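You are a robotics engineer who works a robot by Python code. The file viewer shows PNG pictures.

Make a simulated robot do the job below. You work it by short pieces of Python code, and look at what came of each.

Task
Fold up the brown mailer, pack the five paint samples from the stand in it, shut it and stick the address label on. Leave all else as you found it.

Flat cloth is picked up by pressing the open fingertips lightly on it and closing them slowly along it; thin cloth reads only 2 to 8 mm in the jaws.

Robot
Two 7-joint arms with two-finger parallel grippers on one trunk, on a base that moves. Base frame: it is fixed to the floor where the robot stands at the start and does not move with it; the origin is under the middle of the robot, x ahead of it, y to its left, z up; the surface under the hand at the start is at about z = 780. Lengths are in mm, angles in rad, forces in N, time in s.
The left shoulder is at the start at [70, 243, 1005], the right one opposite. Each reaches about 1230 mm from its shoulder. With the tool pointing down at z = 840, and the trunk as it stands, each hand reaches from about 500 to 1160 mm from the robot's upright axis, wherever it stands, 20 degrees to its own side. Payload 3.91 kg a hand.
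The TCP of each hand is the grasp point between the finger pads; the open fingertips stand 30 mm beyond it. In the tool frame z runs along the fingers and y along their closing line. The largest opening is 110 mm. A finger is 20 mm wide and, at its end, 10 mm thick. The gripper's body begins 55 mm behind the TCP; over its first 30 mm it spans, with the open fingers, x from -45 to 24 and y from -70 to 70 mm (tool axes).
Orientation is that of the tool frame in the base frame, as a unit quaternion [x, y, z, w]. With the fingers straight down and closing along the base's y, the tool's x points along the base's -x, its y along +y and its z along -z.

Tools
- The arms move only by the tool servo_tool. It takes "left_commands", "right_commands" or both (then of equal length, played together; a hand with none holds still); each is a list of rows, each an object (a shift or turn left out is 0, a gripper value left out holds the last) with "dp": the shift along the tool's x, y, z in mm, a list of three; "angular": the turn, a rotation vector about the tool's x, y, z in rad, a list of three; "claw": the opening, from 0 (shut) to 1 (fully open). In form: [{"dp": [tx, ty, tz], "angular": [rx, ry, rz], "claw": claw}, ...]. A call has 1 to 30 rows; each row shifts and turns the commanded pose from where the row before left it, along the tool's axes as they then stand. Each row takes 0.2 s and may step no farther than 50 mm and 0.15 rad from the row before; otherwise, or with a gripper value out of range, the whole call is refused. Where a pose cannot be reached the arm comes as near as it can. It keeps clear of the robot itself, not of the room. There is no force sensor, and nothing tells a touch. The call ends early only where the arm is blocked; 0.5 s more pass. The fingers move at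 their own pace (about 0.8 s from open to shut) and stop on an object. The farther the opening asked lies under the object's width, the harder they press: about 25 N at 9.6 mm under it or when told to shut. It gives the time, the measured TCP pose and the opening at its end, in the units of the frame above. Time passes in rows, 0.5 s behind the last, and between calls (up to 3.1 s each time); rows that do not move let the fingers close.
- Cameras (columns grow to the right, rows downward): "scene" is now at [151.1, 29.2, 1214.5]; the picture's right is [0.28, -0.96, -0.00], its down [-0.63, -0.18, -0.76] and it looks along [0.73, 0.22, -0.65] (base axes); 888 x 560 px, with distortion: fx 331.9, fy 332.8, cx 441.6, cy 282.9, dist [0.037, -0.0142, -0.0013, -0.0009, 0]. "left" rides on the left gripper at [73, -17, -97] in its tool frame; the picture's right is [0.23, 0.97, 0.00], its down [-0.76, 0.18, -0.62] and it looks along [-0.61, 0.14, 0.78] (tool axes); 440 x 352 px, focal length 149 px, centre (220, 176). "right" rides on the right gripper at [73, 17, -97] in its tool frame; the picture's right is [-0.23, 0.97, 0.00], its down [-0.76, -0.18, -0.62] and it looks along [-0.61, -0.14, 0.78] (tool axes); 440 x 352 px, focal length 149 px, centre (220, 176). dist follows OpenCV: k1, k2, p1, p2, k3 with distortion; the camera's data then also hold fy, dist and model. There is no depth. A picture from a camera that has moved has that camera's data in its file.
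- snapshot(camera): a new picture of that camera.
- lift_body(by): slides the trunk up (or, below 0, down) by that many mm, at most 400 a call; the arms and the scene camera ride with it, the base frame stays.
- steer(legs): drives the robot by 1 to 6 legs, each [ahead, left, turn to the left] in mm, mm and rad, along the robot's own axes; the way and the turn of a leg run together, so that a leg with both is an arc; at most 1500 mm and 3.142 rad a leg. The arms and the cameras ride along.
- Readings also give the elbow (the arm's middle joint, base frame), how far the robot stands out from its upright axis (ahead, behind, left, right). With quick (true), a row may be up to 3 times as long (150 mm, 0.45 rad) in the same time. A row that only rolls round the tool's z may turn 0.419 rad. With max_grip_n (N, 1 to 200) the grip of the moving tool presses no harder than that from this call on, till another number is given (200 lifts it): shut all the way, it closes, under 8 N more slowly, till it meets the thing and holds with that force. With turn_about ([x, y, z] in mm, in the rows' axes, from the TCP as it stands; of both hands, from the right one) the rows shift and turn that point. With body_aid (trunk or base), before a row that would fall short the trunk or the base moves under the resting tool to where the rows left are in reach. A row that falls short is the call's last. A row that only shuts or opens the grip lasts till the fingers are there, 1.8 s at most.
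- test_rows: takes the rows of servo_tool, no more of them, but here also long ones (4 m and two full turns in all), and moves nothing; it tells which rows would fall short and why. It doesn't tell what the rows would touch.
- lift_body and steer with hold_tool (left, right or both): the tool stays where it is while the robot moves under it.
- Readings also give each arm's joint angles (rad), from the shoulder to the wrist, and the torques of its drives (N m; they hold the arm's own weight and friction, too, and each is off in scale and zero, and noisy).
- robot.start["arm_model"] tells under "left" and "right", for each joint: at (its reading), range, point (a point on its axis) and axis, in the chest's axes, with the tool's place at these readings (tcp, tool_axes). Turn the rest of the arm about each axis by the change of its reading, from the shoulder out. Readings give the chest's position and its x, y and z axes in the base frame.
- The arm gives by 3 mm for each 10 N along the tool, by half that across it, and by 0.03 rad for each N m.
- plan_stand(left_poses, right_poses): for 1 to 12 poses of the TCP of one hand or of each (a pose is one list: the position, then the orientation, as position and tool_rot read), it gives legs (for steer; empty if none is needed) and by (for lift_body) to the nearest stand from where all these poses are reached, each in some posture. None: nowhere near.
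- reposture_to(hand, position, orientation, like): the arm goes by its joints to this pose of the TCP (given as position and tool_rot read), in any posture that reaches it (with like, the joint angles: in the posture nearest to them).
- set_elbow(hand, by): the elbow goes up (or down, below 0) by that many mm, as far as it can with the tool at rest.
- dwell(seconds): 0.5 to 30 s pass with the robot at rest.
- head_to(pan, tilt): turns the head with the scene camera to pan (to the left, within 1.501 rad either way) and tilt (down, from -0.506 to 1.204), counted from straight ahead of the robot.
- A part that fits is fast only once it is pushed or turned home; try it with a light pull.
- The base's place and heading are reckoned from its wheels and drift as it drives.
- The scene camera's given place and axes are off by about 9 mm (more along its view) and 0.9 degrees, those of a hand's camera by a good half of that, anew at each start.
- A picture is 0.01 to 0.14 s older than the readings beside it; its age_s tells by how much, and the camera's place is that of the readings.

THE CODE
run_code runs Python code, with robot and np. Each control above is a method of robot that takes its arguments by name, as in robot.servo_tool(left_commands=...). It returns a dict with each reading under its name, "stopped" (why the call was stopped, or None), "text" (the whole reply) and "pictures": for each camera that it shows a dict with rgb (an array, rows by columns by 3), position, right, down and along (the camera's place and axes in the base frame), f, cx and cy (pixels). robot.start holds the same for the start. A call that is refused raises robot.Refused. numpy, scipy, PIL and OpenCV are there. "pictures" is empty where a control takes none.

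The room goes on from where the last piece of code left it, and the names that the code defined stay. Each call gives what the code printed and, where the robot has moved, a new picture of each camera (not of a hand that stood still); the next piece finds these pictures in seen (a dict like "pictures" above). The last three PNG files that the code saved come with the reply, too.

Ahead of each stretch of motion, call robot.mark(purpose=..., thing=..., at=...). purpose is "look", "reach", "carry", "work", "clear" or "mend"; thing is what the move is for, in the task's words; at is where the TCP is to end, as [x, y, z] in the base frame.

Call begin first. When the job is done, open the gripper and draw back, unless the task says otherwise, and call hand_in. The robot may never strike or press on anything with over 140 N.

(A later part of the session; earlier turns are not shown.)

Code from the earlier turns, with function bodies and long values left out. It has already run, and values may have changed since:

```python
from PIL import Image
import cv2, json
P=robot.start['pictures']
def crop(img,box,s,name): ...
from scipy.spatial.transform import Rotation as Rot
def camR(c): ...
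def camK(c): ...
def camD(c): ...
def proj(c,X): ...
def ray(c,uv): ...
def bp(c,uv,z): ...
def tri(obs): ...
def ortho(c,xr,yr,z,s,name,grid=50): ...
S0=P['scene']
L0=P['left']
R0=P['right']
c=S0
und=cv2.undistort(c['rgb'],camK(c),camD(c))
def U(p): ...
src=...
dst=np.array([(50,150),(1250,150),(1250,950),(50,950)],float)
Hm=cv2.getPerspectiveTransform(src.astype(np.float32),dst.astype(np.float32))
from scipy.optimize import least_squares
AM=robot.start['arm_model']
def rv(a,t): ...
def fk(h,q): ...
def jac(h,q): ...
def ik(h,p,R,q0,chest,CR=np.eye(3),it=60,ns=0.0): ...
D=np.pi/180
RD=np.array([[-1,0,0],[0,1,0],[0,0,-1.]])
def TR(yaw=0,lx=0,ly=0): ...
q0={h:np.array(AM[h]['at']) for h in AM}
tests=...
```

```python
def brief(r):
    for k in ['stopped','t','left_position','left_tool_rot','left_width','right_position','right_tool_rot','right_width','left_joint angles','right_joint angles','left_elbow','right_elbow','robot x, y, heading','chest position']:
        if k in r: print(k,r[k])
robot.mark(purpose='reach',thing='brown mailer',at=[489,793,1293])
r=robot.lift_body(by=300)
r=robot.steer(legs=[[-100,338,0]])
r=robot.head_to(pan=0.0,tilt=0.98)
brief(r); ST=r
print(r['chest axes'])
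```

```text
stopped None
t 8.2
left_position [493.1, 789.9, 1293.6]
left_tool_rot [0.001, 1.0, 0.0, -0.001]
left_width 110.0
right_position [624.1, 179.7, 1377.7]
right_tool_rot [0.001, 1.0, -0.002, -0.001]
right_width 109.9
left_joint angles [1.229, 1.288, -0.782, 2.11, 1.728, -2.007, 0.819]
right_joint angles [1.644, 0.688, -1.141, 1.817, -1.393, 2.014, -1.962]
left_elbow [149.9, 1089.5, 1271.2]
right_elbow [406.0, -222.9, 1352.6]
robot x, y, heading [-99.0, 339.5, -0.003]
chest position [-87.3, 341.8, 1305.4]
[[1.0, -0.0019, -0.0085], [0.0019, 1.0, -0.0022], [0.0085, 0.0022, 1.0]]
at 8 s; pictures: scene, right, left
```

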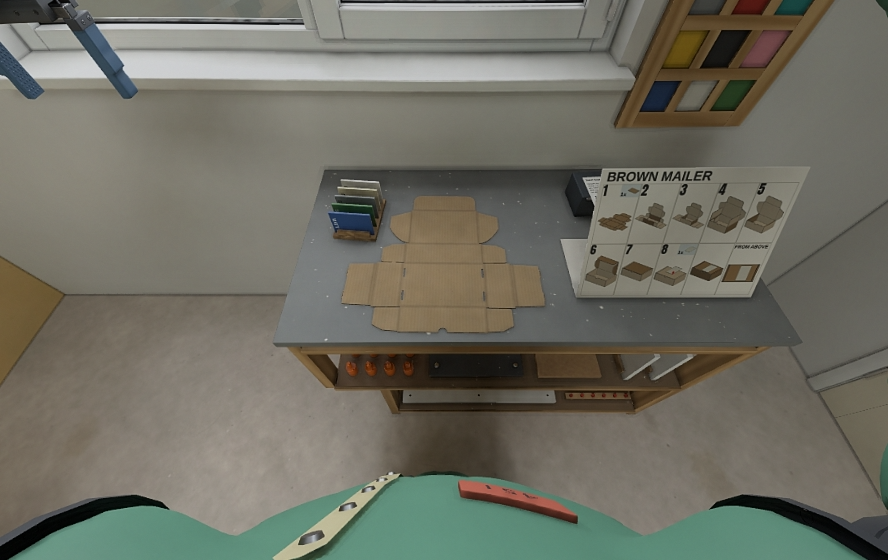

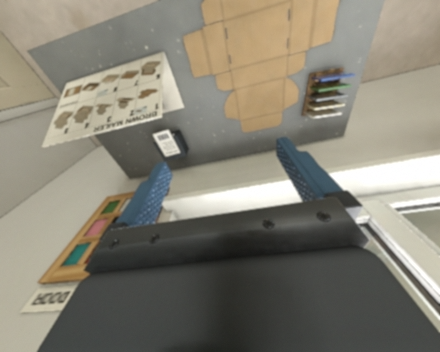

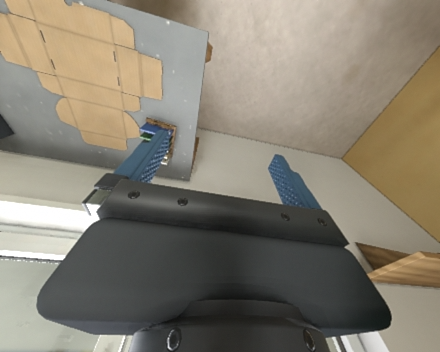

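```python
from scipy.spatial import cKDTree
PICS=[]
def pose(r,h): return np.array(r[h+'_position'],float),Rot.from_quat(r[h+'_tool_rot']).as_matrix()
CMD={h:list(pose(ST,h))+[110.] for h in('left','right')}
def keep(r,tag):
    for k,c in r['pictures'].items():
        c=dict(c);c['name']=k;c['tag']=tag;c['st']={kk:vv for kk,vv in r.items() if kk not in('pictures','text')};PICS.append(c)
keep(robot.start,'start')
def snap(tag,cams=('scene','left','right')):
    out={}
    for k in cams:
        r=robot.snapshot(camera=k);c=dict(r['pictures'][k]);c['name']=k;c['tag']=tag
        c['st']={kk:vv for kk,vv in ST.items() if kk not in('pictures','text')};c['st'].update({kk:vv for kk,vv in r.items() if kk not in('pictures','text')})
        PICS.append(c);out[k]=c
    return out
def slerp(R0,R1,t): return R0@Rot.from_rotvec(t*Rot.from_matrix(R0.T@R1).as_rotvec()).as_matrix()
def ang(R0,R1): return np.linalg.norm(Rot.from_matrix(R0.T@R1).as_rotvec())
def path(start,ways,v=40,w=0.13,n=None,ease=True,rnd=0):
    "poses [p,R,width] per row through the waypoints; rnd rounds corners (mm)"
    W=[start]+[[np.array(x[0],float),x[1],x[2]] for x in ways]
    d=[max(np.linalg.norm(b[0]-a[0])/v,ang(a[1],b[1])/w,1e-6) for a,b in zip(W,W[1:])];s=np.r_[0,np.cumsum(d)]
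    def at(x):
        x=min(max(x,0),s[-1]);i=min(np.searchsorted(s,x,side='right')-1,len(d)-1);t=(x-s[i])/d[i];a,b=W[i],W[i+1]
        return [a[0]+t*(b[0]-a[0]),slerp(a[1],b[1],t),a[2]+t*(b[2]-a[2])]
    if n is None: n=int(np.ceil(s[-1]))+(2 if ease and s[-1]>1.5 else 0)
    n=max(n,1);sp=np.ones(n)
    if ease and n>=4: sp[0]=sp[-1]=.35;sp[1]=sp[-2]=.75
    xs=np.cumsum(sp)/sp.sum()*s[-1];out=[]
    for x in xs:
        o=at(x)
        if rnd:
            k=min(rnd/v,x,s[-1]-x);o[0]=np.mean([at(x+k*j)[0] for j in np.linspace(-1,1,9)],0)
        out.append(o)
    return out
def torows(start,ps):
    rows=[];p,R=start[0],start[1]
    for q,Q,wd in ps:
        rows.append({'dp':[float(x) for x in R.T@(q-p)],'angular':[float(x) for x in Rot.from_matrix(R.T@Q).as_rotvec()],'claw':float(np.clip(wd/110,0,1))});p,R=q,Q
    return rows
def pad(L,Rr):
    n=max(len(L or []),len(Rr or []))
    f=lambda a:None if not a else list(a)+[a[-1]]*(n-len(a))
    return f(L),f(Rr),n
def go(left=None,right=None,**kw):
    global ST
    left,right,n=pad(left,right)
    for i in range(0,n,30):
        a={}
        for h,ps in(('left',left),('right',right)):
            if ps: a[h+'_commands']=torows(CMD[h],ps[i:i+30])
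        r=robot.servo_tool(**a,**kw);ST=r
        for h,ps in(('left',left),('right',right)):
            if ps: CMD[h]=list(ps[i:i+30][-1])
        if r['stopped']:
            print('STOPPED',r['text']);break
    rep();return r
def rep():
    for h in('left','right'):
        p,R=pose(ST,h)
        print(h,'p',p,'err',p-CMD[h][0],'rot err',np.round(Rot.from_matrix(R@CMD[h][1].T).as_rotvec()/D,1),'w',ST[h+'_width'],'q',np.array(ST[h+'_joint angles']))
def boxpts(x,y,z,s=8):
    g=[np.linspace(a,b,max(2,int(np.ceil((b-a)/s))+1)) for a,b in(x,y,z)]
    X=np.stack(np.meshgrid(*g,indexing='ij'),-1);m=np.ones(X.shape[:3],bool);m[1:-1,1:-1,1:-1]=False
    return X[m]
def sph(r,n=200):
    i=np.arange(n)+.5;z=1-2*i/n;a=i*2.39996;return r*np.c_[np.sqrt(1-z*z)*np.cos(a),np.sqrt(1-z*z)*np.sin(a),z]
def gbody(h):
    cy=-17 if h=='left' else 17
    ring=np.array([[44*np.cos(a),44*np.sin(a),z] for a in np.arange(0,6.28,.2) for z in range(-150,-105,10)])
    return np.vstack([boxpts((-45,24),(-70,70),(-112,-55)),ring,sph(60,400)+[0,0,-190],boxpts((55,98),(cy-20,cy+20),(-128,-85))])
GB={h:gbody(h) for h in AM}
def gfing(w):
    a=np.vstack([boxpts((-10,10),(w/2,w/2+10),(3,30),4),boxpts((-10,10),(w/2,w/2+17),(-42,3),4),boxpts((-12,12),(w/2,w/2+21),(-55,-42),5)])
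    return np.vstack([a,a*[1,-1,1]])
def gpts(h,ps,fing=True):
    a=np.vstack([GB[h],gfing(max(ps[2],0))]) if fing else GB[h]
    return a@ps[1].T+ps[0]
ENV={}
def check(left=None,right=None,verbose=False):
    left,right,n=pad(left,right);ch=np.array(ST['chest position']);CR=np.array(ST['chest axes']).T
    q={h:np.array(ST[h+'_joint angles']) for h in AM};best={}
    def upd(k,v,i):
        if k not in best or v<best[k][0]:best[k]=(round(float(v),2),i)
    for i in range(n):
        G={}
        for h,ps in(('left',left),('right',right)):
            P_=ps[i] if ps else CMD[h]
            q[h],e,m,pts=ik(h,P_[0],P_[1],q[h],ch,CR,it=30,ns=0.03)
            arm=np.vstack([sph(58,60)+pts[5]+(pts[3]-pts[5])*t for t in np.linspace(.08,1,14)])
            G[h]=np.vstack([gpts(h,P_),arm])
            if ps:
                upd(h+' ikerr',-e,i);upd(h+' margin',m,i);upd(h+' zmin',G[h][:,2].min(),i);upd(h+' body zmin',gpts(h,P_,False)[:,2].min(),i)
                for k,t in ENV.items(): upd(h+' '+k,t.query(G[h])[0].min(),i)
        upd('hands',cKDTree(G['left']).query(G['right'])[0].min(),i)
    print(n,'rows',best);print({h:q[h] for h in q})
def test(left=None,right=None):
    left,right,n=pad(left,right);a={}
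    for h,ps in(('left',left),('right',right)):
        if ps:
            if n>30: ps=[ps[int(round(j))] for j in np.linspace(0,n-1,30)]
            a[h+'_commands']=torows(CMD[h],ps)
    print(robot.test_rows(**a)['text'])
C1=snap('stand')
print(C1['scene']['st'].keys())
print('sheet TL',tri([(S0,np.array((560,165.5))),(C1['scene'],np.array((602,168.)))]))
L=path(CMD['left'],[((395,400,900),TR(0),0)]);Rr=path(CMD['right'],[((560,270,900),TR(0,0,-10),0)])
check(L,Rr);test(L,Rr)
ortho(C1['scene'],(330,1000),(-200,750),780,1.6,'o1.png')
ortho(C1['right'],(330,1000),(-200,750),780,1.6,'o2.png');
```

```text
dict_keys(['stopped', 't', 'left_position', 'left_tool_rot', 'left_width', 'left_joint angles', 'left_joint torques', 'left_elbow', 'right_position', 'right_tool_rot', 'right_width', 'right_joint angles', 'right_joint torques', 'right_elbow', 'trunk travel left (down, up)', 'robot x, y, heading', 'stands out', 'chest position', 'chest axes', 'head pan, tilt', 'taken'])
sheet TL (array([ 625.92,    2.48, 1038.19]), [np.float64(0.47657634921829223), np.float64(0.36535750162400277)])
17 rows {'left ikerr': (-0.0, 16), 'left margin': (0.03, 0), 'left zmin': (870.0, 16), 'left body zmin': (955.0, 16), 'right ikerr': (-0.0, 16), 'right margin': (0.07, 0), 'right zmin': (868.72, 16), 'right body zmin': (942.01, 16), 'hands': (44.19, 16)}
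{'left': array([ 1.12,  0.7 , -1.59,  2.27,  1.1 , -1.56,  1.59]), 'right': array([ 1.23,  0.71, -1.6 ,  1.96, -1.85,  1.28, -1.87])}
every row is in reach
at 8 s; pictures: scene, o1.png, o2.png
```

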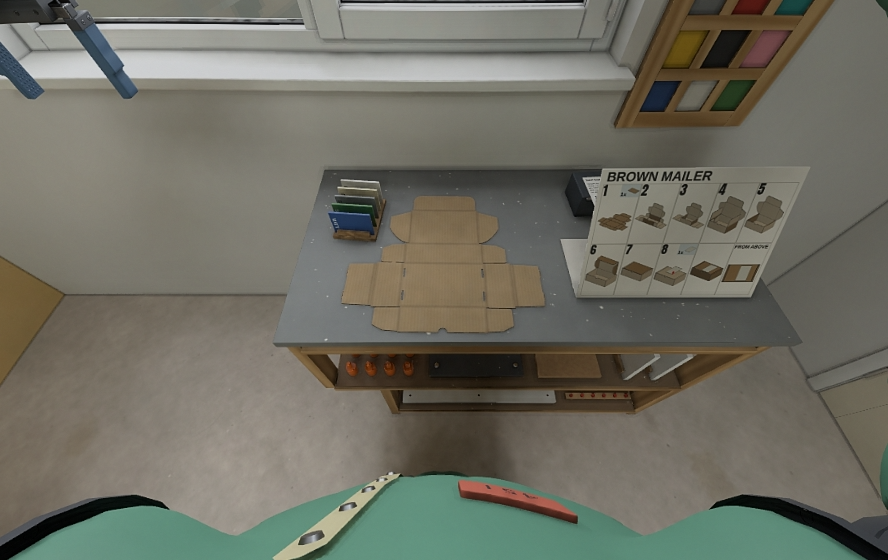

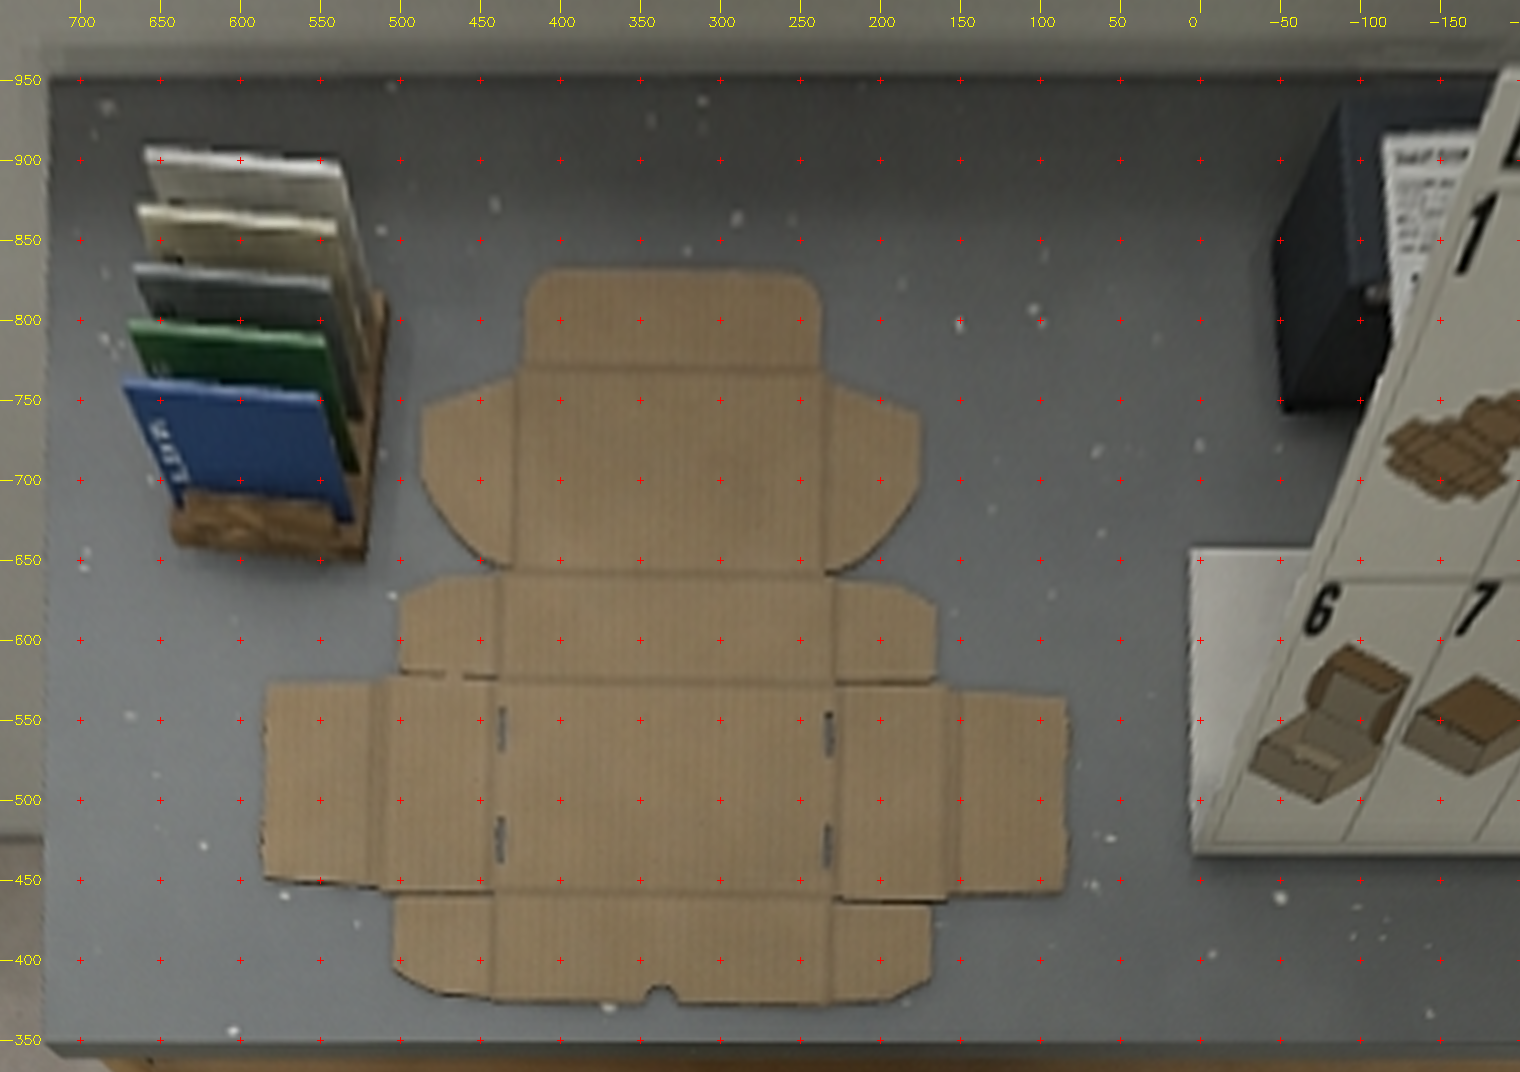

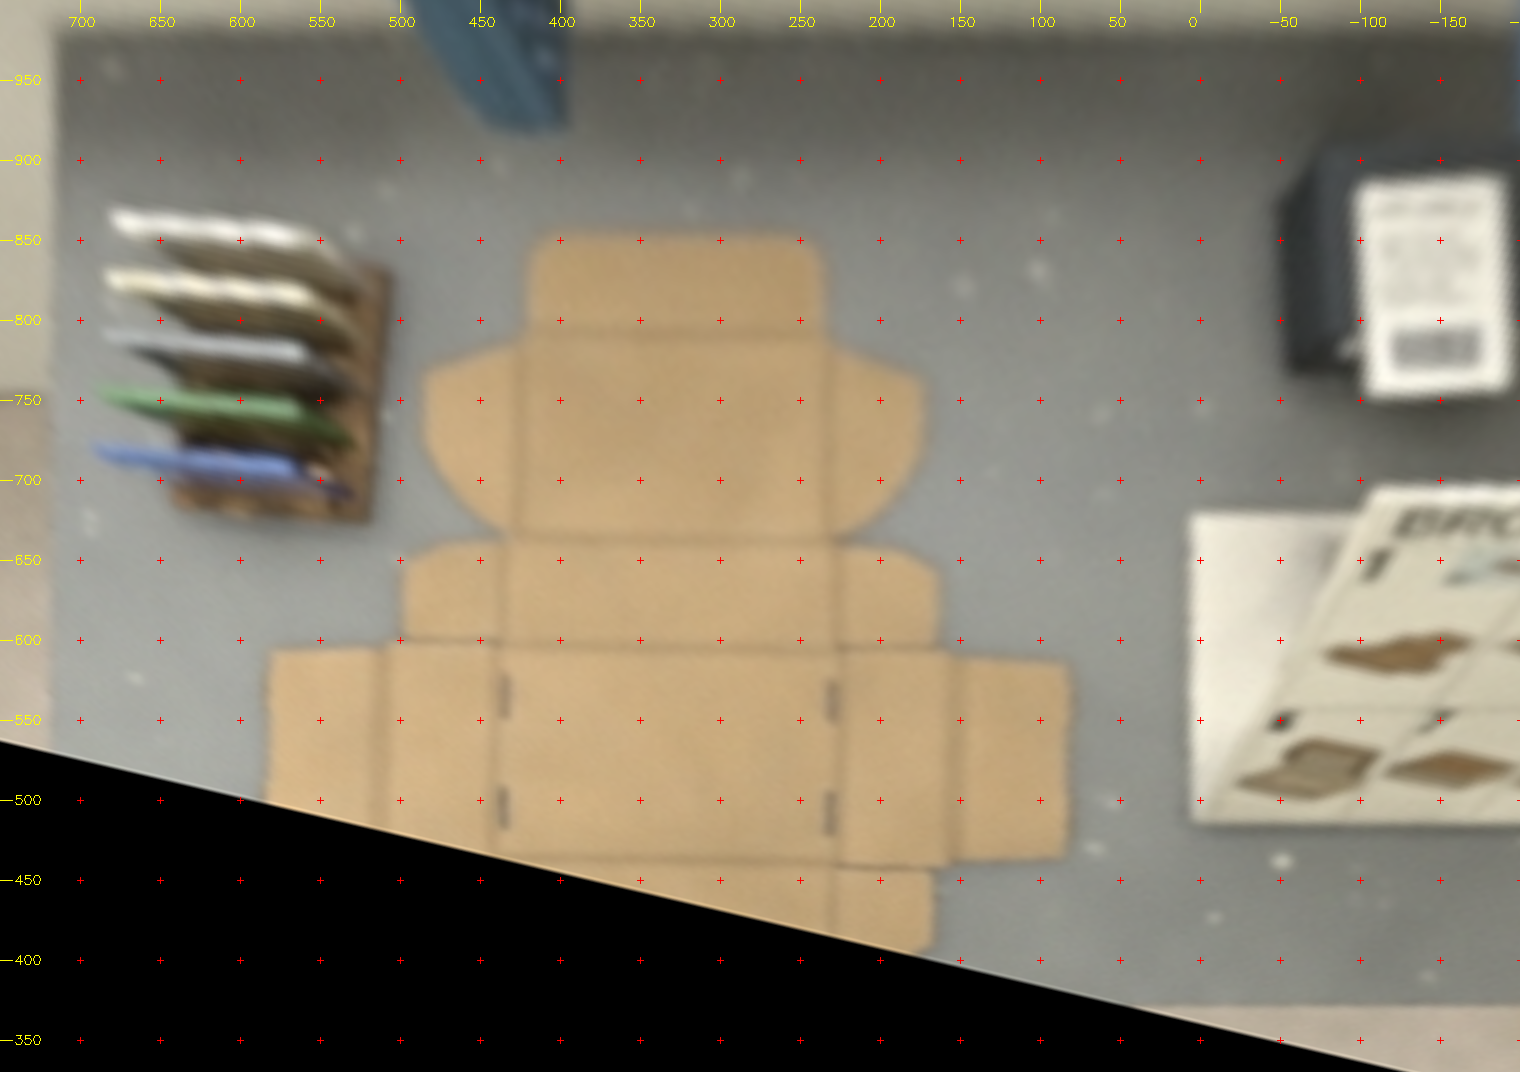

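```python
def quadpts(a,b,d,s=8):
    a,b,d=map(np.array,(a,b,d));U_,V_=np.meshgrid(np.linspace(0,1,int(np.linalg.norm(b-a)/s)+2),np.linspace(0,1,int(np.linalg.norm(d-a)/s)+2))
    return (a+U_[...,None]*(b-a)+V_[...,None]*(d-a)).reshape(-1,3)
ENV['sheet']=cKDTree(np.vstack([quadpts((480,8,783),(480,-420,783),(642,8,1042)),quadpts((480,8,785),(480,-420,785),(682,8,785))]))
ENV['stand']=cKDTree(boxpts((668,832),(508,642),(780,868)))
ENV['disp']=cKDTree(boxpts((735,870),(-150,-45),(780,890)))
ENV['wall']=cKDTree(np.vstack([quadpts((965,-500,780),(965,900,780),(965,-500,1400),15),boxpts((905,965),(-150,900),(1080,1130),15)]))
L=path(CMD['left'],[((385,395,880),TR(0),0)]);Rr=path(CMD['right'],[((555,272,880),TR(0,0,-15),0)])
check(L,Rr)
robot.mark(purpose='reach',thing='brown mailer',at=[385,395,880])
go(L,Rr);print(ST['chest position'])
C2=snap('hover')
```

```text
17 rows {'left ikerr': (-0.0, 16), 'left margin': (0.03, 0), 'left zmin': (850.0, 16), 'left body zmin': (935.0, 16), 'left sheet': (340.03, 16), 'left stand': (249.94, 15), 'left disp': (481.61, 16), 'left wall': (410.09, 4), 'right ikerr': (-0.0, 16), 'right margin': (0.07, 0), 'right zmin': (848.43, 14), 'right body zmin': (915.01, 16), 'right sheet': (107.65, 14), 'right stand': (211.9, 14), 'right disp': (269.81, 14), 'right wall': (274.22, 7), 'hands': (47.66, 16)}
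{'left': array([ 1.07,  0.68, -1.6 ,  2.27,  1.06, -1.56,  1.59]), 'right': array([ 1.15,  0.73, -1.54,  1.96, -1.87,  1.21, -1.92])}
left p [382.4 395.2 881.7] err [-2.6  0.2  1.7] rot err [-0.  -0.2  0.1] w 0.0 q [ 0.85  0.67 -1.35  2.29  0.97 -1.73  1.51]
right p [554.7 274.4 881.7] err [-0.3  2.4  1.7] rot err [-0.2 -0.3 -0.3] w 0.0 q [ 1.22  0.73 -1.62  1.98 -1.86  1.17 -1.88]
[-87.9, 337.6, 1304.7]
at 13 s; pictures: scene, right, left
```

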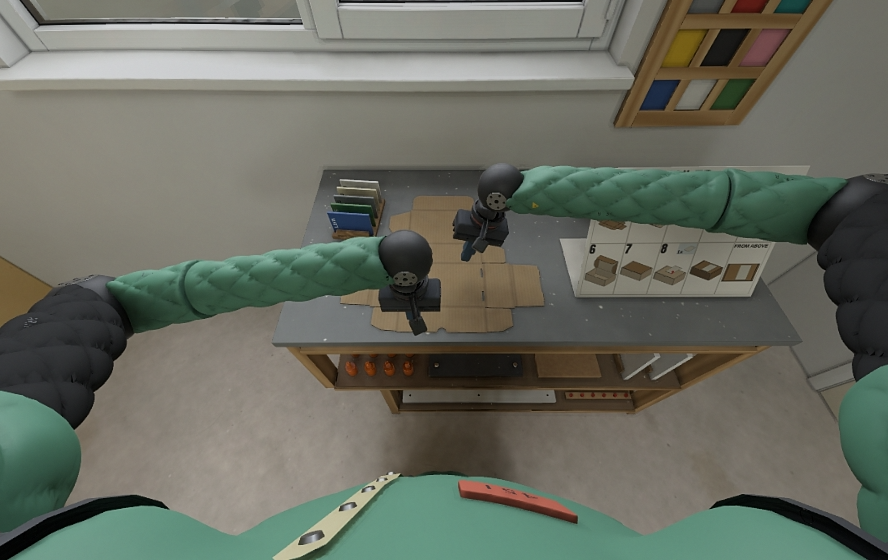

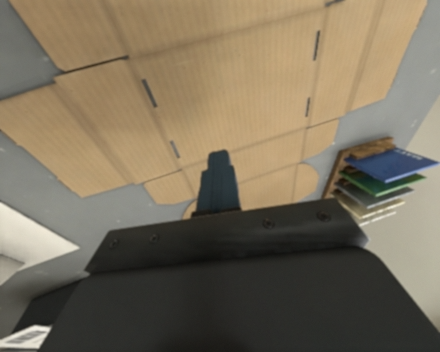

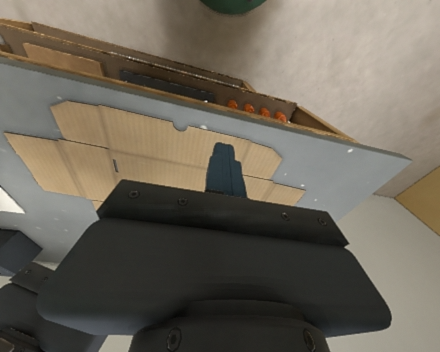

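```python
def sync(hs=('left','right')):
    for h in hs: CMD[h][0],CMD[h][1]=pose(ST,h)
sync()
XR,YR,SC=(330,960),(20,730),2.0
def feat(im):
    f=im.astype(np.float32);g=f.mean(2)+1
    return np.dstack([np.log(g),3*(f[...,0]-f[...,2])/(f[...,0]+f[...,2]+1)]).astype(np.float32)
ref=ortho(S0,XR,YR,780,SC,None,0);fr=feat(ref)
w2p=lambda x,y:((YR[1]-y)*SC,(XR[1]-x)*SC)
p2w=lambda u,v:(XR[1]-v/SC,YR[1]-u/SC)
F0=[(1000-r_/1.8,750-c_/1.8) for c_,r_ in [(578,815),(574,940),(942,821),(939,946),(316,767),(311,984),(1208,779),(1204,997),(752,1112),(467,753),(570,756),(955,763),(1063,763),(457,1001),(567,1002),(948,1007),(1056,1010),(468,668),(1063,680),(590,640),(942,642),(492,460),(1048,466),(607,422),(940,420),(618,312),(928,316),(456,1087),(1055,1098),(500,1110),(1010,1119),(490,530),(1046,548),(250,946),(281,1153),(1259,938),(1240,990),(1094,365),(1177,348),(792,284),(1130,571),(1251,599),(124,630)]]
views=[('L0',L0,0),('R0',R0,0),('S1',C1['scene'],1),('L1',C1['left'],1),('R1',C1['right'],1),('L2',C2['left'],1),('R2',C2['right'],1),('S2',C2['scene'],1)]
OBS=[('S0',S0,0,i,proj(S0,np.array([x,y,780.]))) for i,(x,y) in enumerate(F0)]
for nm,c,mv in views:
    im=ortho(c,XR,YR,780,SC,None,0);fi=feat(im);a=[];b=[];ids=[]
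    off=(19,6) if c is not C1['scene'] and c is not C2['scene'] else (-2,7)
    for i,(x,y) in enumerate(F0):
        u,v=map(int,np.round(w2p(x,y)));u2,v2=map(int,np.round(w2p(x+off[0],y+off[1])));h_=34 if i<33 else 20;s_=26
        T=fr[v-h_:v+h_+1,u-h_:u+h_+1];I=fi[max(v2-h_-s_,0):v2+h_+s_+1,max(u2-h_-s_,0):u2+h_+s_+1]
        if T.shape[:2]!=(2*h_+1,)*2 or I.shape[:2]!=(2*h_+2*s_+1,)*2: continue
        M=cv2.matchTemplate(I,T,cv2.TM_CCOEFF_NORMED);_,mx,_,(px,py)=cv2.minMaxLoc(M)
        if mx<0.72 or px in(0,2*s_) or py in(0,2*s_):continue
        dx=.5*(M[py,px-1]-M[py,px+1])/(M[py,px-1]-2*mx+M[py,px+1]);dy=.5*(M[py-1,px]-M[py+1,px])/(M[py-1,px]-2*mx+M[py+1,px])
        uu,vv=w2p(x,y);a.append((x,y));b.append(p2w(u2-s_+px+dx+uu-u,v2-s_+py+dy+vv-v));ids.append(i)
    if len(a)<5: print(nm,'few',len(a));continue
    a=np.array(a);b=np.array(b);A_,inl=cv2.estimateAffine2D(a,b,ransacReprojThreshold=2.8);inl=inl.ravel()>0
    print(nm,len(a),inl.sum(),(b-a)[inl].mean(0),np.round(A_[:,:2],3).ravel())
    for i,bb in zip(np.array(ids)[inl],b[inl]): OBS.append((nm,c,mv,i,proj(c,np.array([*bb,780.]))))
def toolpix(c,h,X):
    p,R=pose(c['st'],h);return proj(c,np.array(X,float)@R.T+p)
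def zoom(c,box,s,pts=(),name=None,lines=()):
    x0,y0,x1,y1=box;im=np.array(Image.fromarray(c['rgb'][y0:y1,x0:x1]).resize((int((x1-x0)*s),int((y1-y0)*s)),Image.BICUBIC))
    f=lambda p:tuple(int(round(t)) for t in np.clip((np.array(p)-[x0,y0]+.5)*s-.5,-2e4,2e4))
    for p in pts: cv2.drawMarker(im,f(p),(255,0,0),cv2.MARKER_CROSS,9,1)
    for l in lines:
        for a,b in zip(l,l[1:]):
            if a[0]>-5e3 and b[0]>-5e3: cv2.line(im,f(a),f(b),(0,255,255),1,cv2.LINE_AA)
    if name: Image.fromarray(im).save(name)
    return im
ims=[]
for h in('left','right'):
    c=C1[h];row=[zoom(c,(115,115,315,225),6,toolpix(c,h,[(10,55,30),(10,-55,30),(-10,55,30),(-10,-55,30),(10,65,30),(10,-65,30)]))]
    c=C2[h];row.append(zoom(c,(185,125,255,235),6,toolpix(c,h,[(10,0,30),(10,10,30),(10,-10,30)])))
    ims.append(np.hstack(row))
Image.fromarray(np.vstack(ims)).save('f.png')
```

```text
L0 19 18 [17.11 11.04] [ 0.98 -0.    0.01  0.98]
R0 9 8 [25.7   2.61] [ 1.01 -0.02 -0.01  1.01]
S1 41 38 [-1.83  6.92] [1.01 0.   0.01 1.01]
L1 15 12 [15.24 15.93] [ 0.99 -0.01  0.01  0.99]
R1 19 18 [20.62  5.27] [1.01 0.   0.   1.01]
L2 8 8 [10.88  7.81] [ 0.94 -0.   -0.    0.95]
R2 17 17 [22.38  7.46] [ 1.01 -0.    0.01  1.  ]
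S2 27 23 [-1.88  7.  ] [1.01 0.   0.01 1.01]
at 13 s; pictures: f.png
```

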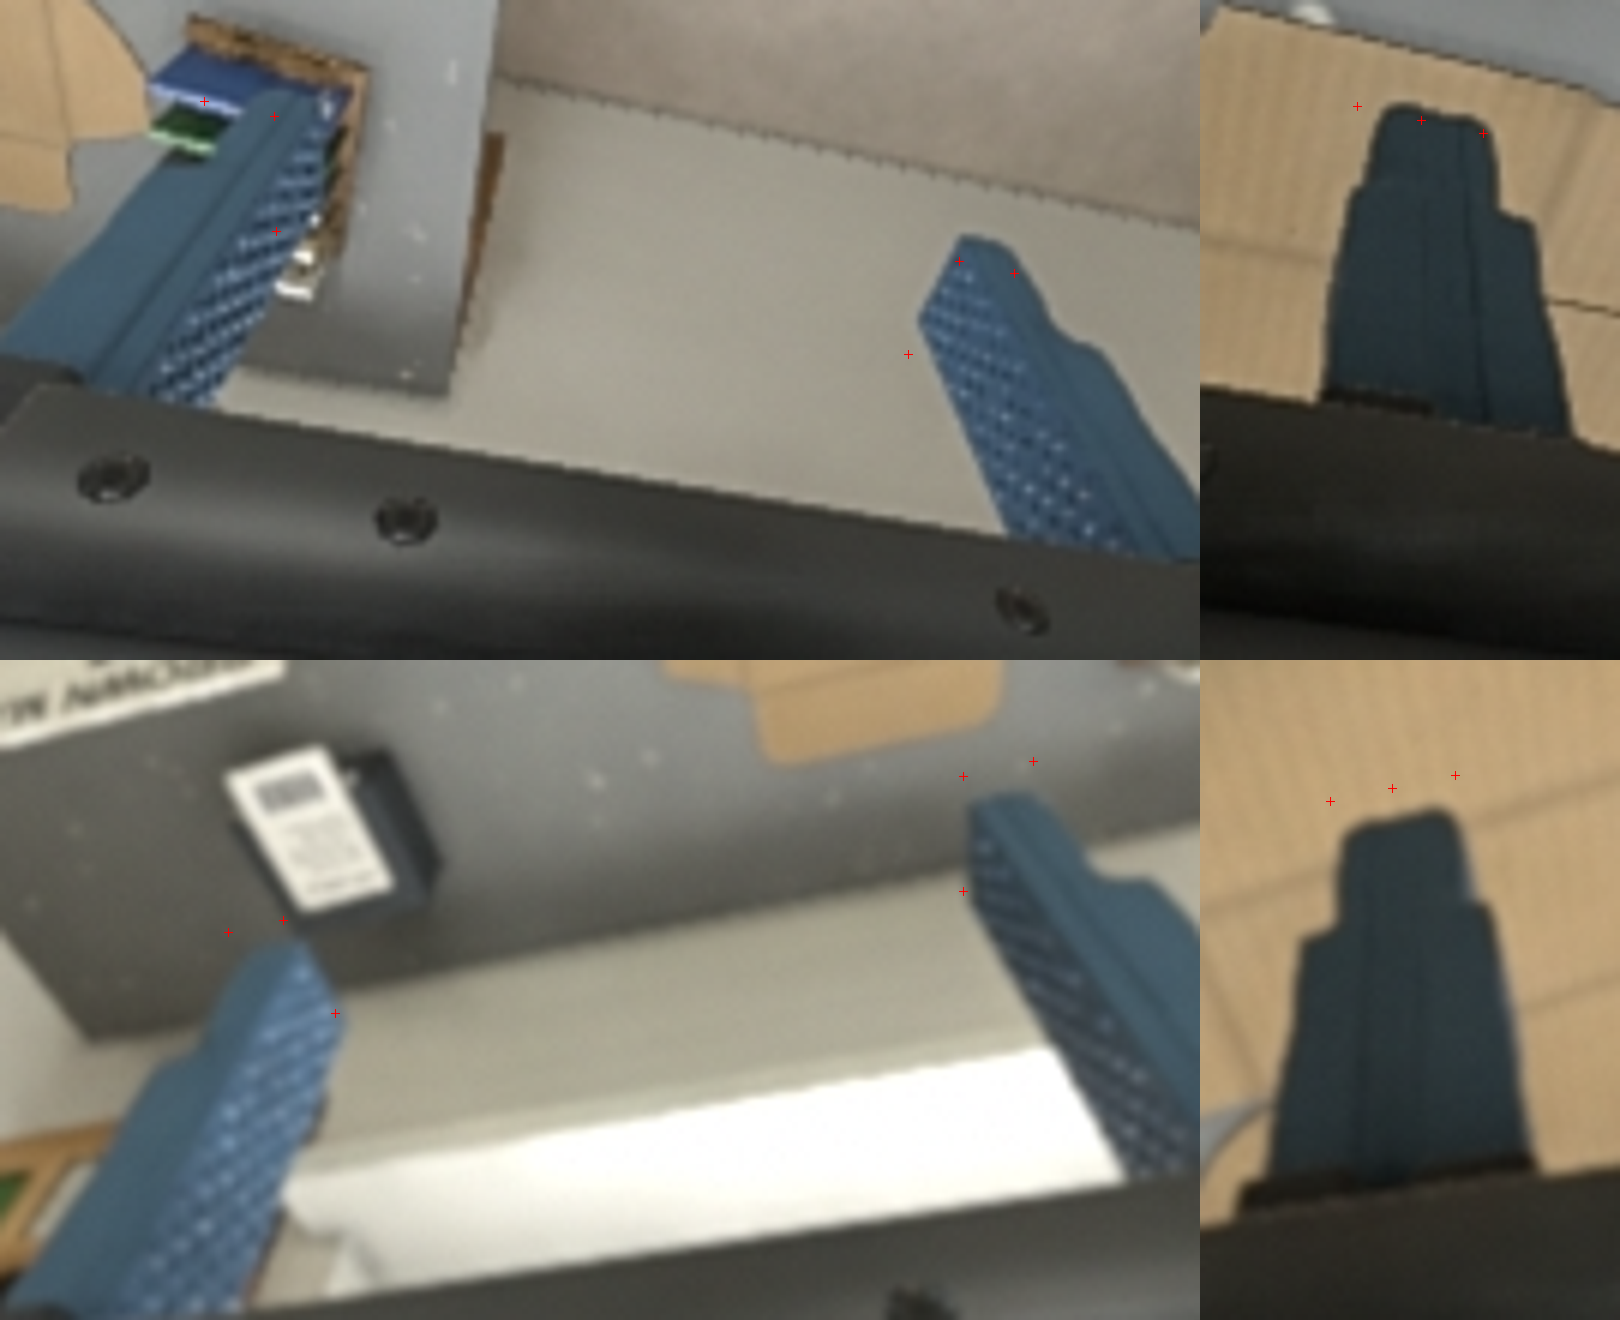

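```python
zp=lambda box,s,p:np.array(box[:2])+(np.array(p,float)+.5)/s-.5
TIP=[(L0,'left',(10,-55,30),zp((90,110),6,(470,129))),(L0,'left',(-10,-55,30),zp((90,110),6,(472,232))),(L0,'left',(10,55,30),zp((90,110),6,(1113,263))),(L0,'left',(-10,55,30),zp((90,110),6,(1068,348))),
(C2['left'],'left',(10,0,30),zp((185,125),6,(237,109))),
(C1['right'],'right',(10,-55,30),zp((115,115),6,(304,279))),(C1['right'],'right',(-10,-55,30),zp((115,115),6,(346,358))),(C1['right'],'right',(10,55,30),zp((115,115),6,(970,138))),(C1['right'],'right',(-10,55,30),zp((115,115),6,(968,240))),
(C2['right'],'right',(10,0,30),zp((185,125),6,(200,154))),
(S0,'left',(10,55,30),zp((170,20),7,(500,1212))),(S0,'left',(-10,55,30),zp((170,20),7,(561,1176)))]
CAL={k:np.zeros(6) for k in('scene','left','right')}
for c,n_ in((S0,'scene'),(L0,'left'),(R0,'right')):
    c['name']=n_;c['st']={kk:vv for kk,vv in robot.start.items() if kk not in('pictures','text')}
def cal(c,prm=None):
    if c.get('cal'): c=c['raw']
    prm=CAL[c['name']] if prm is None else prm;R=camR(c);U_,_,V_=np.linalg.svd(R);R=U_@V_
    d=dict(c);d['position']=c['position']+R.T@prm[:3];R2=Rot.from_rotvec(prm[3:]).as_matrix().T@R
    d['right'],d['down'],d['along']=R2;d['cal']=True;d['raw']=c;return d
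NF=len(F0);EXTRA=[];ZPRIOR=[781,8]
def unpack(x): return {'scene':x[:6],'left':x[6:12],'right':x[12:18]},x[18:21],x[21],x[22:22+2*NF].reshape(-1,2)
def res(x):
    cp,od,z,F=unpack(x);out=[];grp={}
    for nm,c,mv,i,uv in OBS: grp.setdefault(nm,(c,mv,[],[]));grp[nm][2].append(i);grp[nm][3].append(uv)
    for nm,(c,mv,ii,uv) in grp.items():
        X=np.c_[F[ii],np.where(np.array(ii)<33,z,z-1.5)]
        if not mv: X=(X-[0,340,0])@rv([0,0,1],od[2]).T+[od[0],340+od[1],0]
        out.append(((proj(cal(c,cp[c['name']]),X)-uv)/(0.5 if c['name']=='scene' else 0.5)).ravel())
    for c,h,X,uv in TIP: out.append((toolpix(cal(c,cp[c['name']]),h,X)-uv)/0.5)
    out+= [cp['scene'][:3]/[5,5,8],cp['scene'][3:]/0.01,cp['left'][:3]/3.5,cp['left'][3:]/0.006,cp['right'][:3]/3.5,cp['right'][3:]/0.006,od/[4,4,0.006],[(z-ZPRIOR[0])/ZPRIOR[1]]]
    return np.concatenate(out)
x0=np.r_[np.zeros(21),781,(np.array(F0)+[19,6]).ravel()]
sol=least_squares(res,x0,loss='soft_l1',x_scale=np.r_[[1,1,1,.003,.003,.003]*3,1,1,.003,np.ones(1+2*NF)])
cp,od,zc,F=unpack(sol.x);print(cp,od,zc,np.sqrt(np.mean(res(sol.x)**2)));cov=np.linalg.inv(sol.jac.T@sol.jac);print('sd z',cov[21,21]**.5,'sd F',np.diag(cov)[22:26]**.5)
for k in cp: CAL[k]=cp[k].copy();print(k,cp[k][:3],cp[k][3:]/D)
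print([np.round(toolpix(cal(c),h,X)-uv,1) for c,h,X,uv in TIP])
ortho(cal(S0),(370,880),(60,660),zc,2.6,'o1.png');ortho(cal(C2['right']),(370,880),(60,660),zc,2.6,'o2.png');ortho(cal(C2['left']),(350,620),(60,660),zc,2.6,'o3.png');
```

```text
{'scene': array([ 2.7 , -6.39, 10.46,  0.01, -0.  , -0.  ]), 'left': array([ -0.96,   3.09, -11.18,  -0.01,  -0.  ,   0.  ]), 'right': array([-2.41, -3.53, -5.12, -0.  ,  0.  ,  0.  ])} [ 1.12 -1.66  0.  ] 781.5845663143765 0.6726389398636824
sd z 0.7430446536648714 sd F [0.85 0.82 0.69 0.75]
scene [ 2.7  -6.39 10.46] [ 0.69 -0.22 -0.04]
left [ -0.96   3.09 -11.18] [-0.49 -0.24  0.12]
right [-2.41 -3.53 -5.12] [-0.25  0.27  0.2 ]
[array([ 1.7, -0.9]), array([1.1, 0. ]), array([ 0.2, -0.7]), array([-0.2,  0. ]), array([-1.3, -0.3]), array([-0.1,  0.4]), array([1.1, 1.9]), array([-1.5,  0.8]), array([-1.1,  1.9]), array([ 0.5, -0.2]), array([-0.1, -0.4]), array([-0.4, -0. ])]
at 13 s; pictures: o1.png, o2.png, o3.png
```

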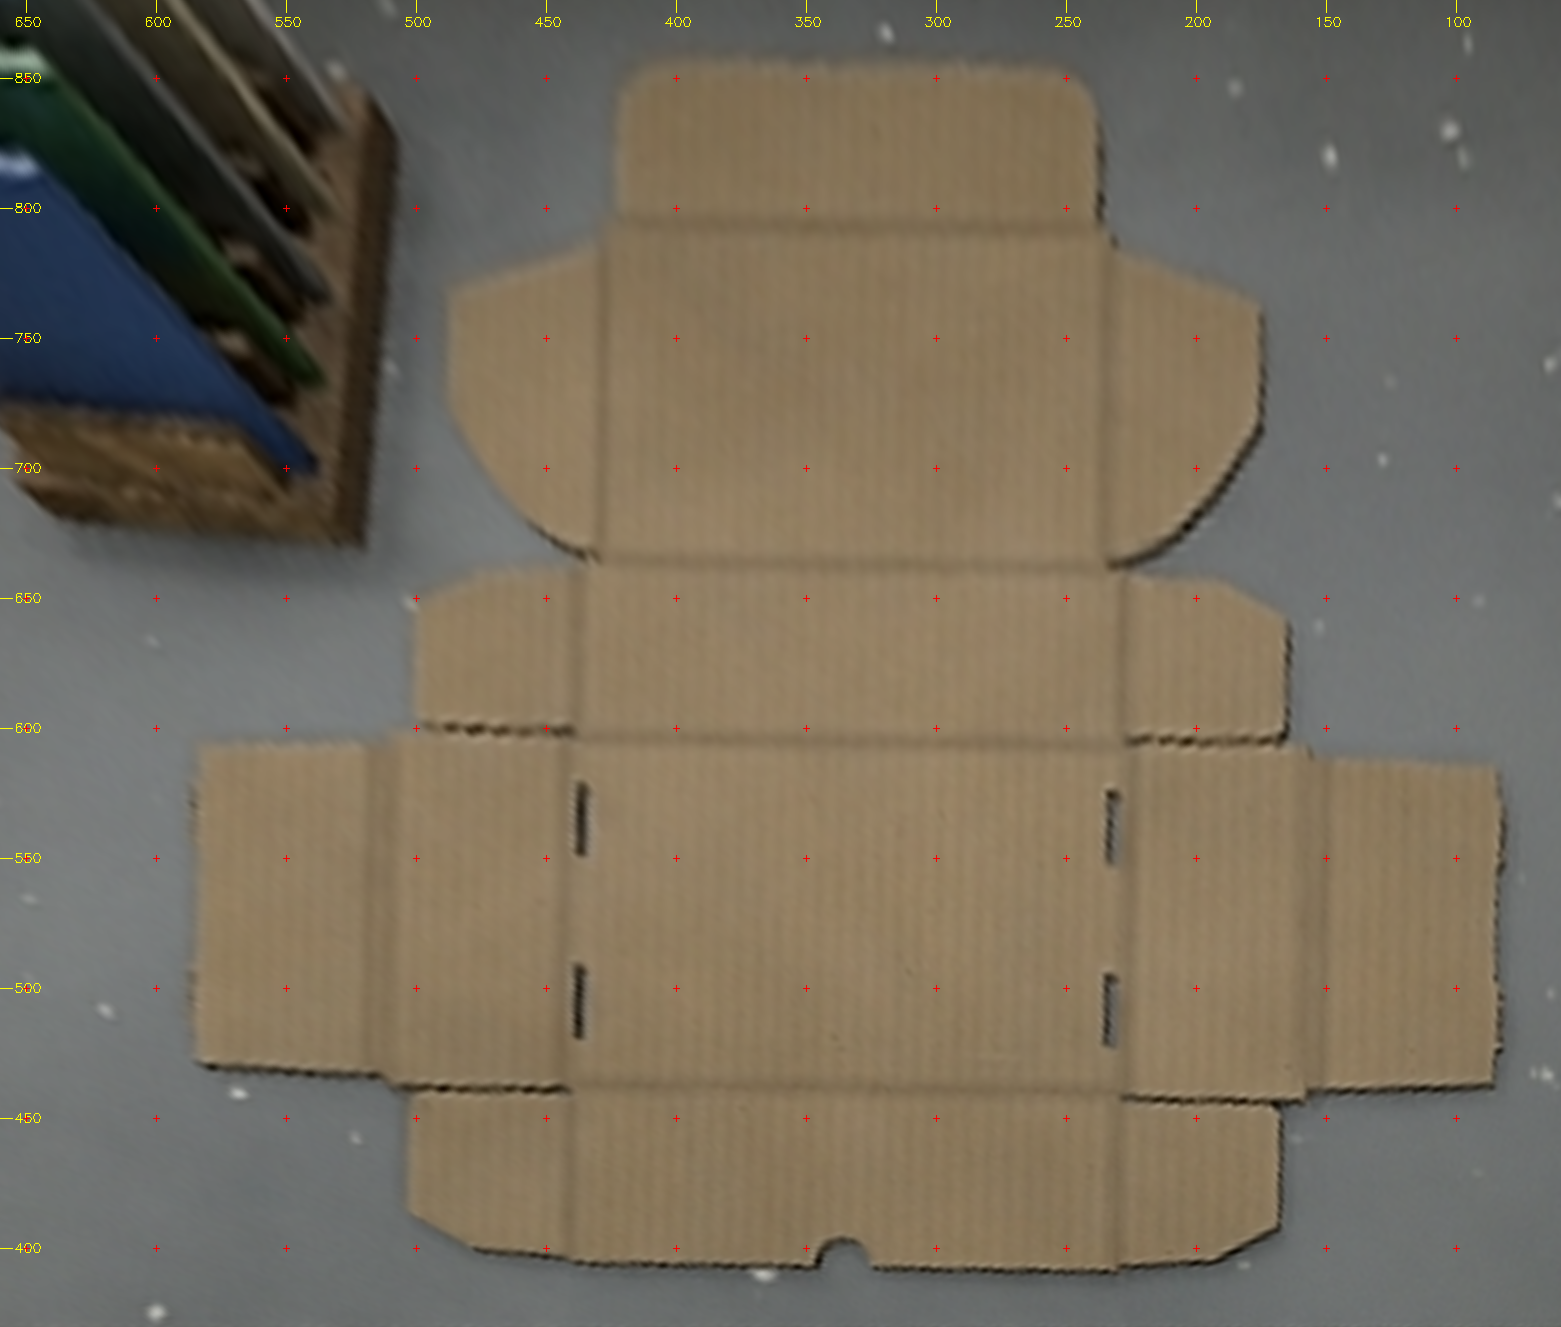

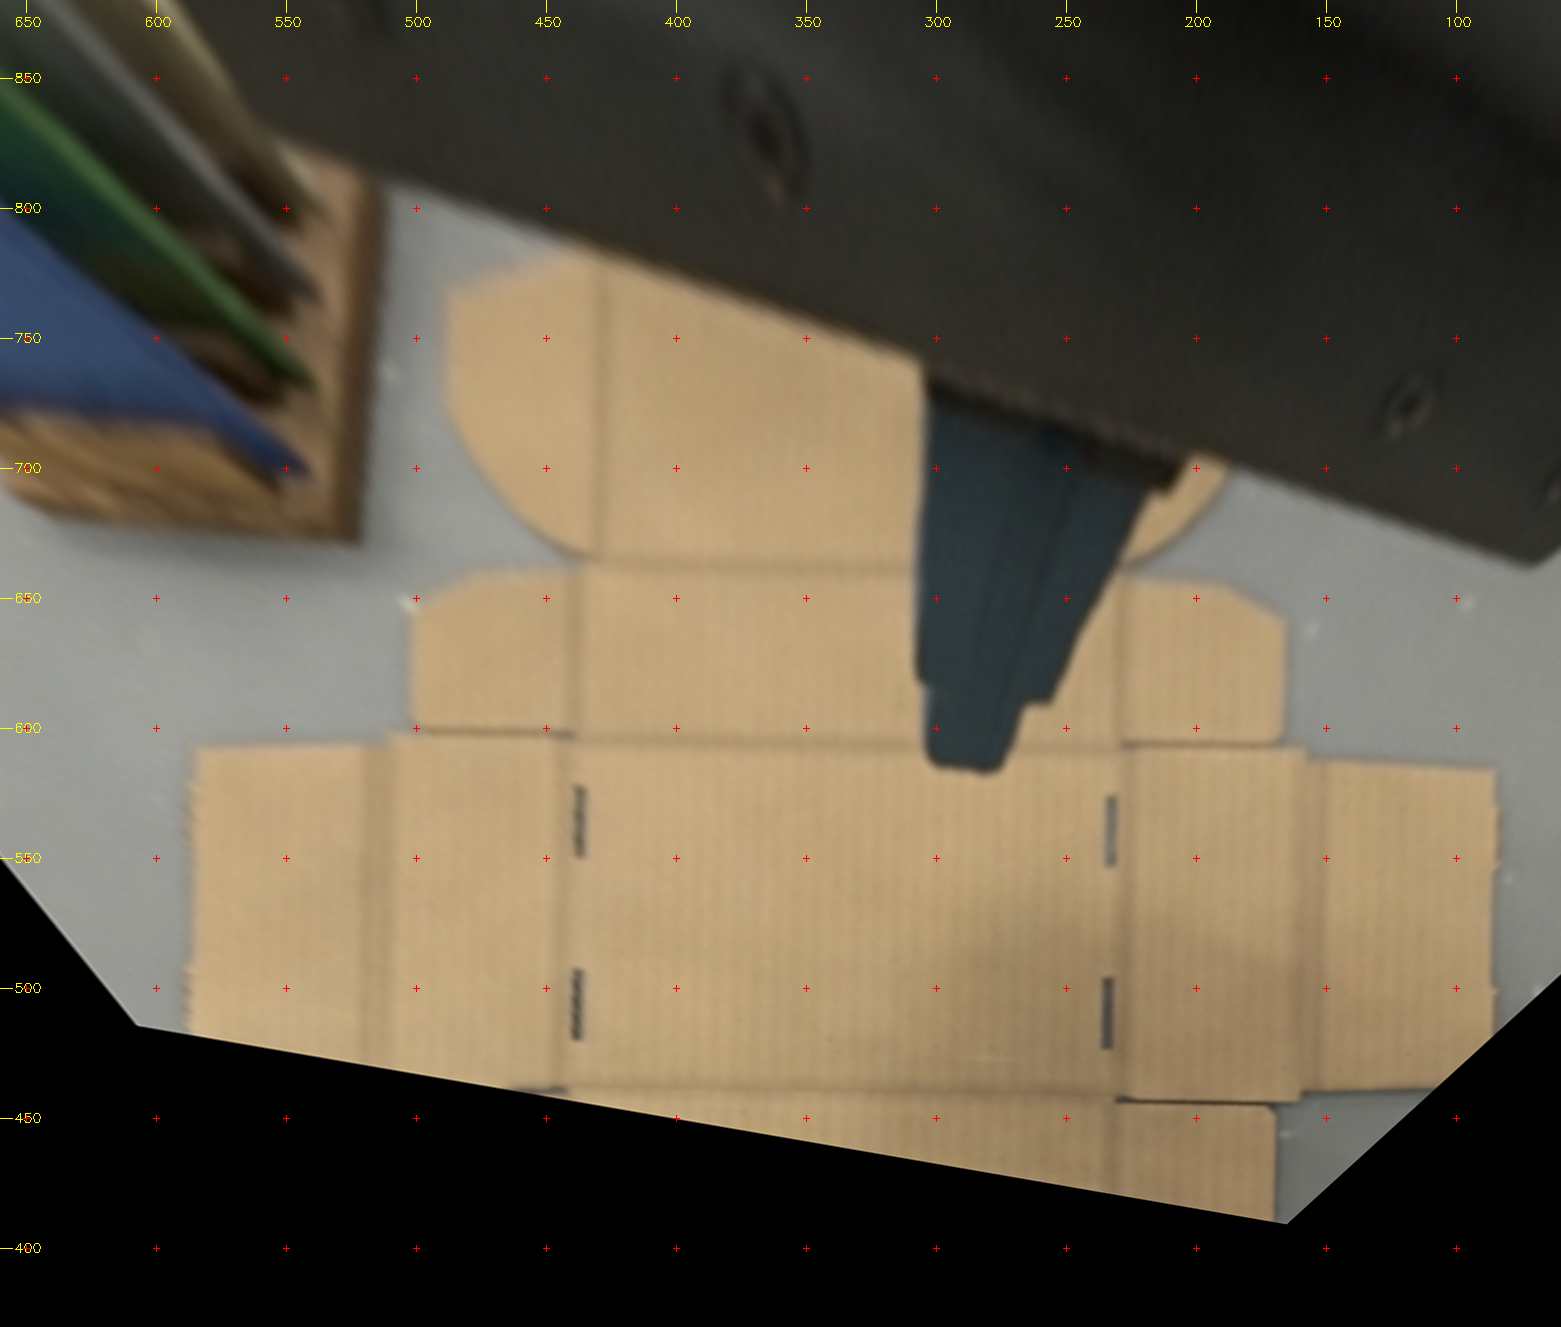

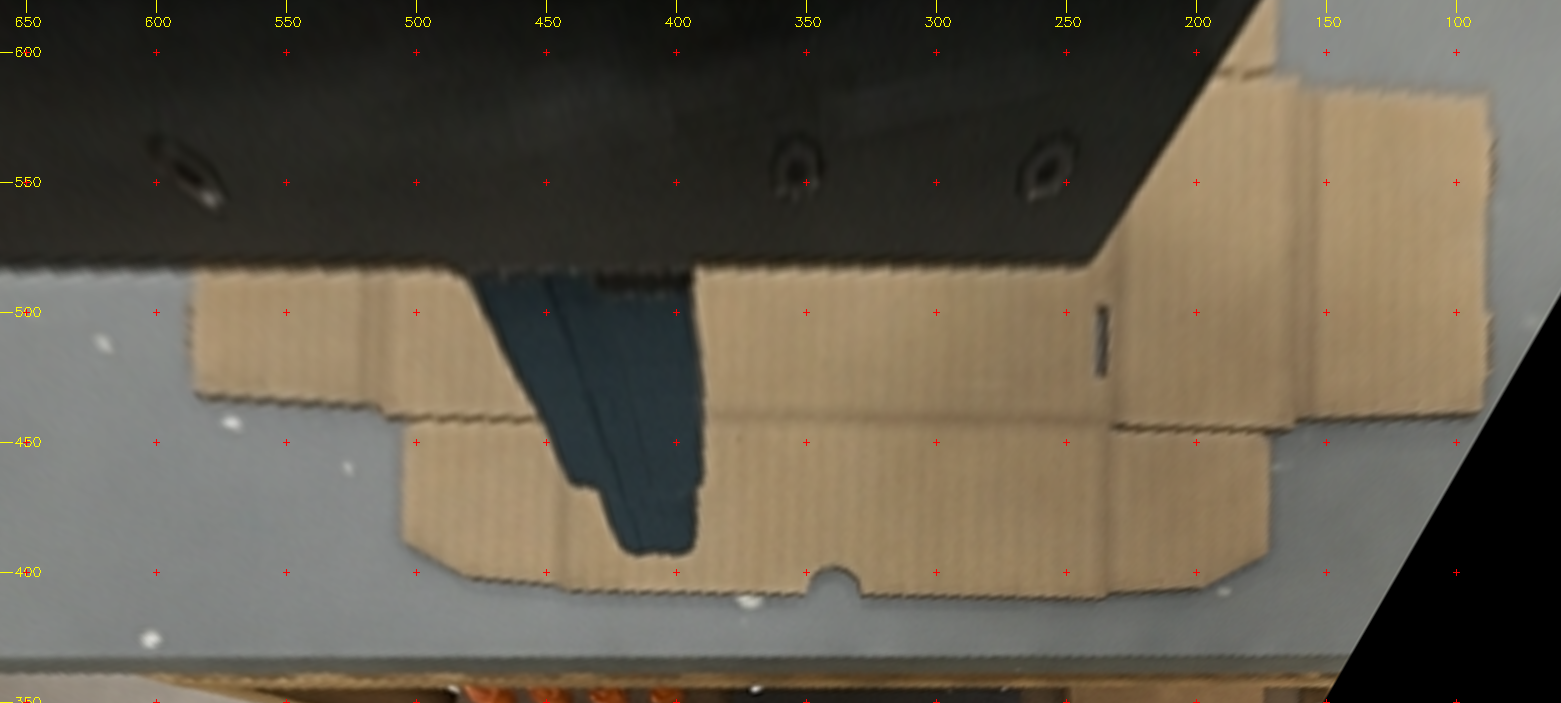

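```python
BX={'c':np.array([527.5,336.,780.]),'yaw':-0.77}
def BR(): return rv([0,0,1],BX['yaw']*D)
def B(u,v,z): return BX['c']+BR()@np.array([u,v,z],float)
def Binv(p): return (np.array(p)-BX['c'])@BR()
def at(pt,R,off=(0,0,30),w=0):
    "pose that puts the tool point off at the box point pt; R in box axes"
    R=BR()@R;return [B(*pt)-R@np.array(off,float),R,w]
Rh=TR(0,0,-15)
Rr=path(CMD['right'],[at((25,-52,12),Rh)],v=25)+path(at((25,-52,12),Rh),[at((25,-52,0.3),Rh)],v=4,ease=False)
L=path(CMD['left'],[at((-140,58,8),TR(0,1),(-10,0,30))],v=25)+path(at((-140,58,8),TR(0,1),(-10,0,30)),[at((-140,58,-1),TR(0,1),(-10,0,30))],v=3,ease=False)
check(L,Rr)
robot.mark(purpose='reach',thing='brown mailer: hold the base, fingertip to the front wall edge',at=list(L[-1][0]))
go(L,Rr)
C=snap('down')
ortho(cal(C['left']),(350,520),(250,520),781.6,5,'o3.png',10*5);
```

```text
8 rows {'left ikerr': (-0.0, 7), 'left margin': (0.24, 0), 'left zmin': (779.0, 7), 'left body zmin': (863.38, 7), 'left sheet': (329.97, 7), 'left stand': (245.9, 7), 'left disp': (482.86, 1), 'left wall': (463.63, 0), 'right ikerr': (-0.0, 7), 'right margin': (0.56, 0), 'right zmin': (777.71, 7), 'right body zmin': (844.29, 7), 'right sheet': (84.92, 7), 'right stand': (193.13, 7), 'right disp': (252.21, 7), 'right wall': (292.48, 0), 'hands': (45.28, 4)}
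{'left': array([ 0.89,  0.69, -1.53,  2.19,  0.93, -1.56,  1.49]), 'right': array([ 1.13,  0.69, -1.64,  1.89, -1.93,  1.11, -1.9 ])}
left p [378.9 396.4 810.5] err [0.08 0.4  1.33] rot err [ 0.2  0.1 -0. ] w 0.0 q [ 0.79  0.68 -1.41  2.21  0.89 -1.64  1.45]
right p [551.4 275.7 813.8] err [-0.29 -0.2   4.52] rot err [0.5 0.  0.4] w 0.0 q [ 1.14  0.7  -1.64  1.91 -1.92  1.1  -1.9 ]
at 15 s; pictures: scene, right, left, o3.png
```

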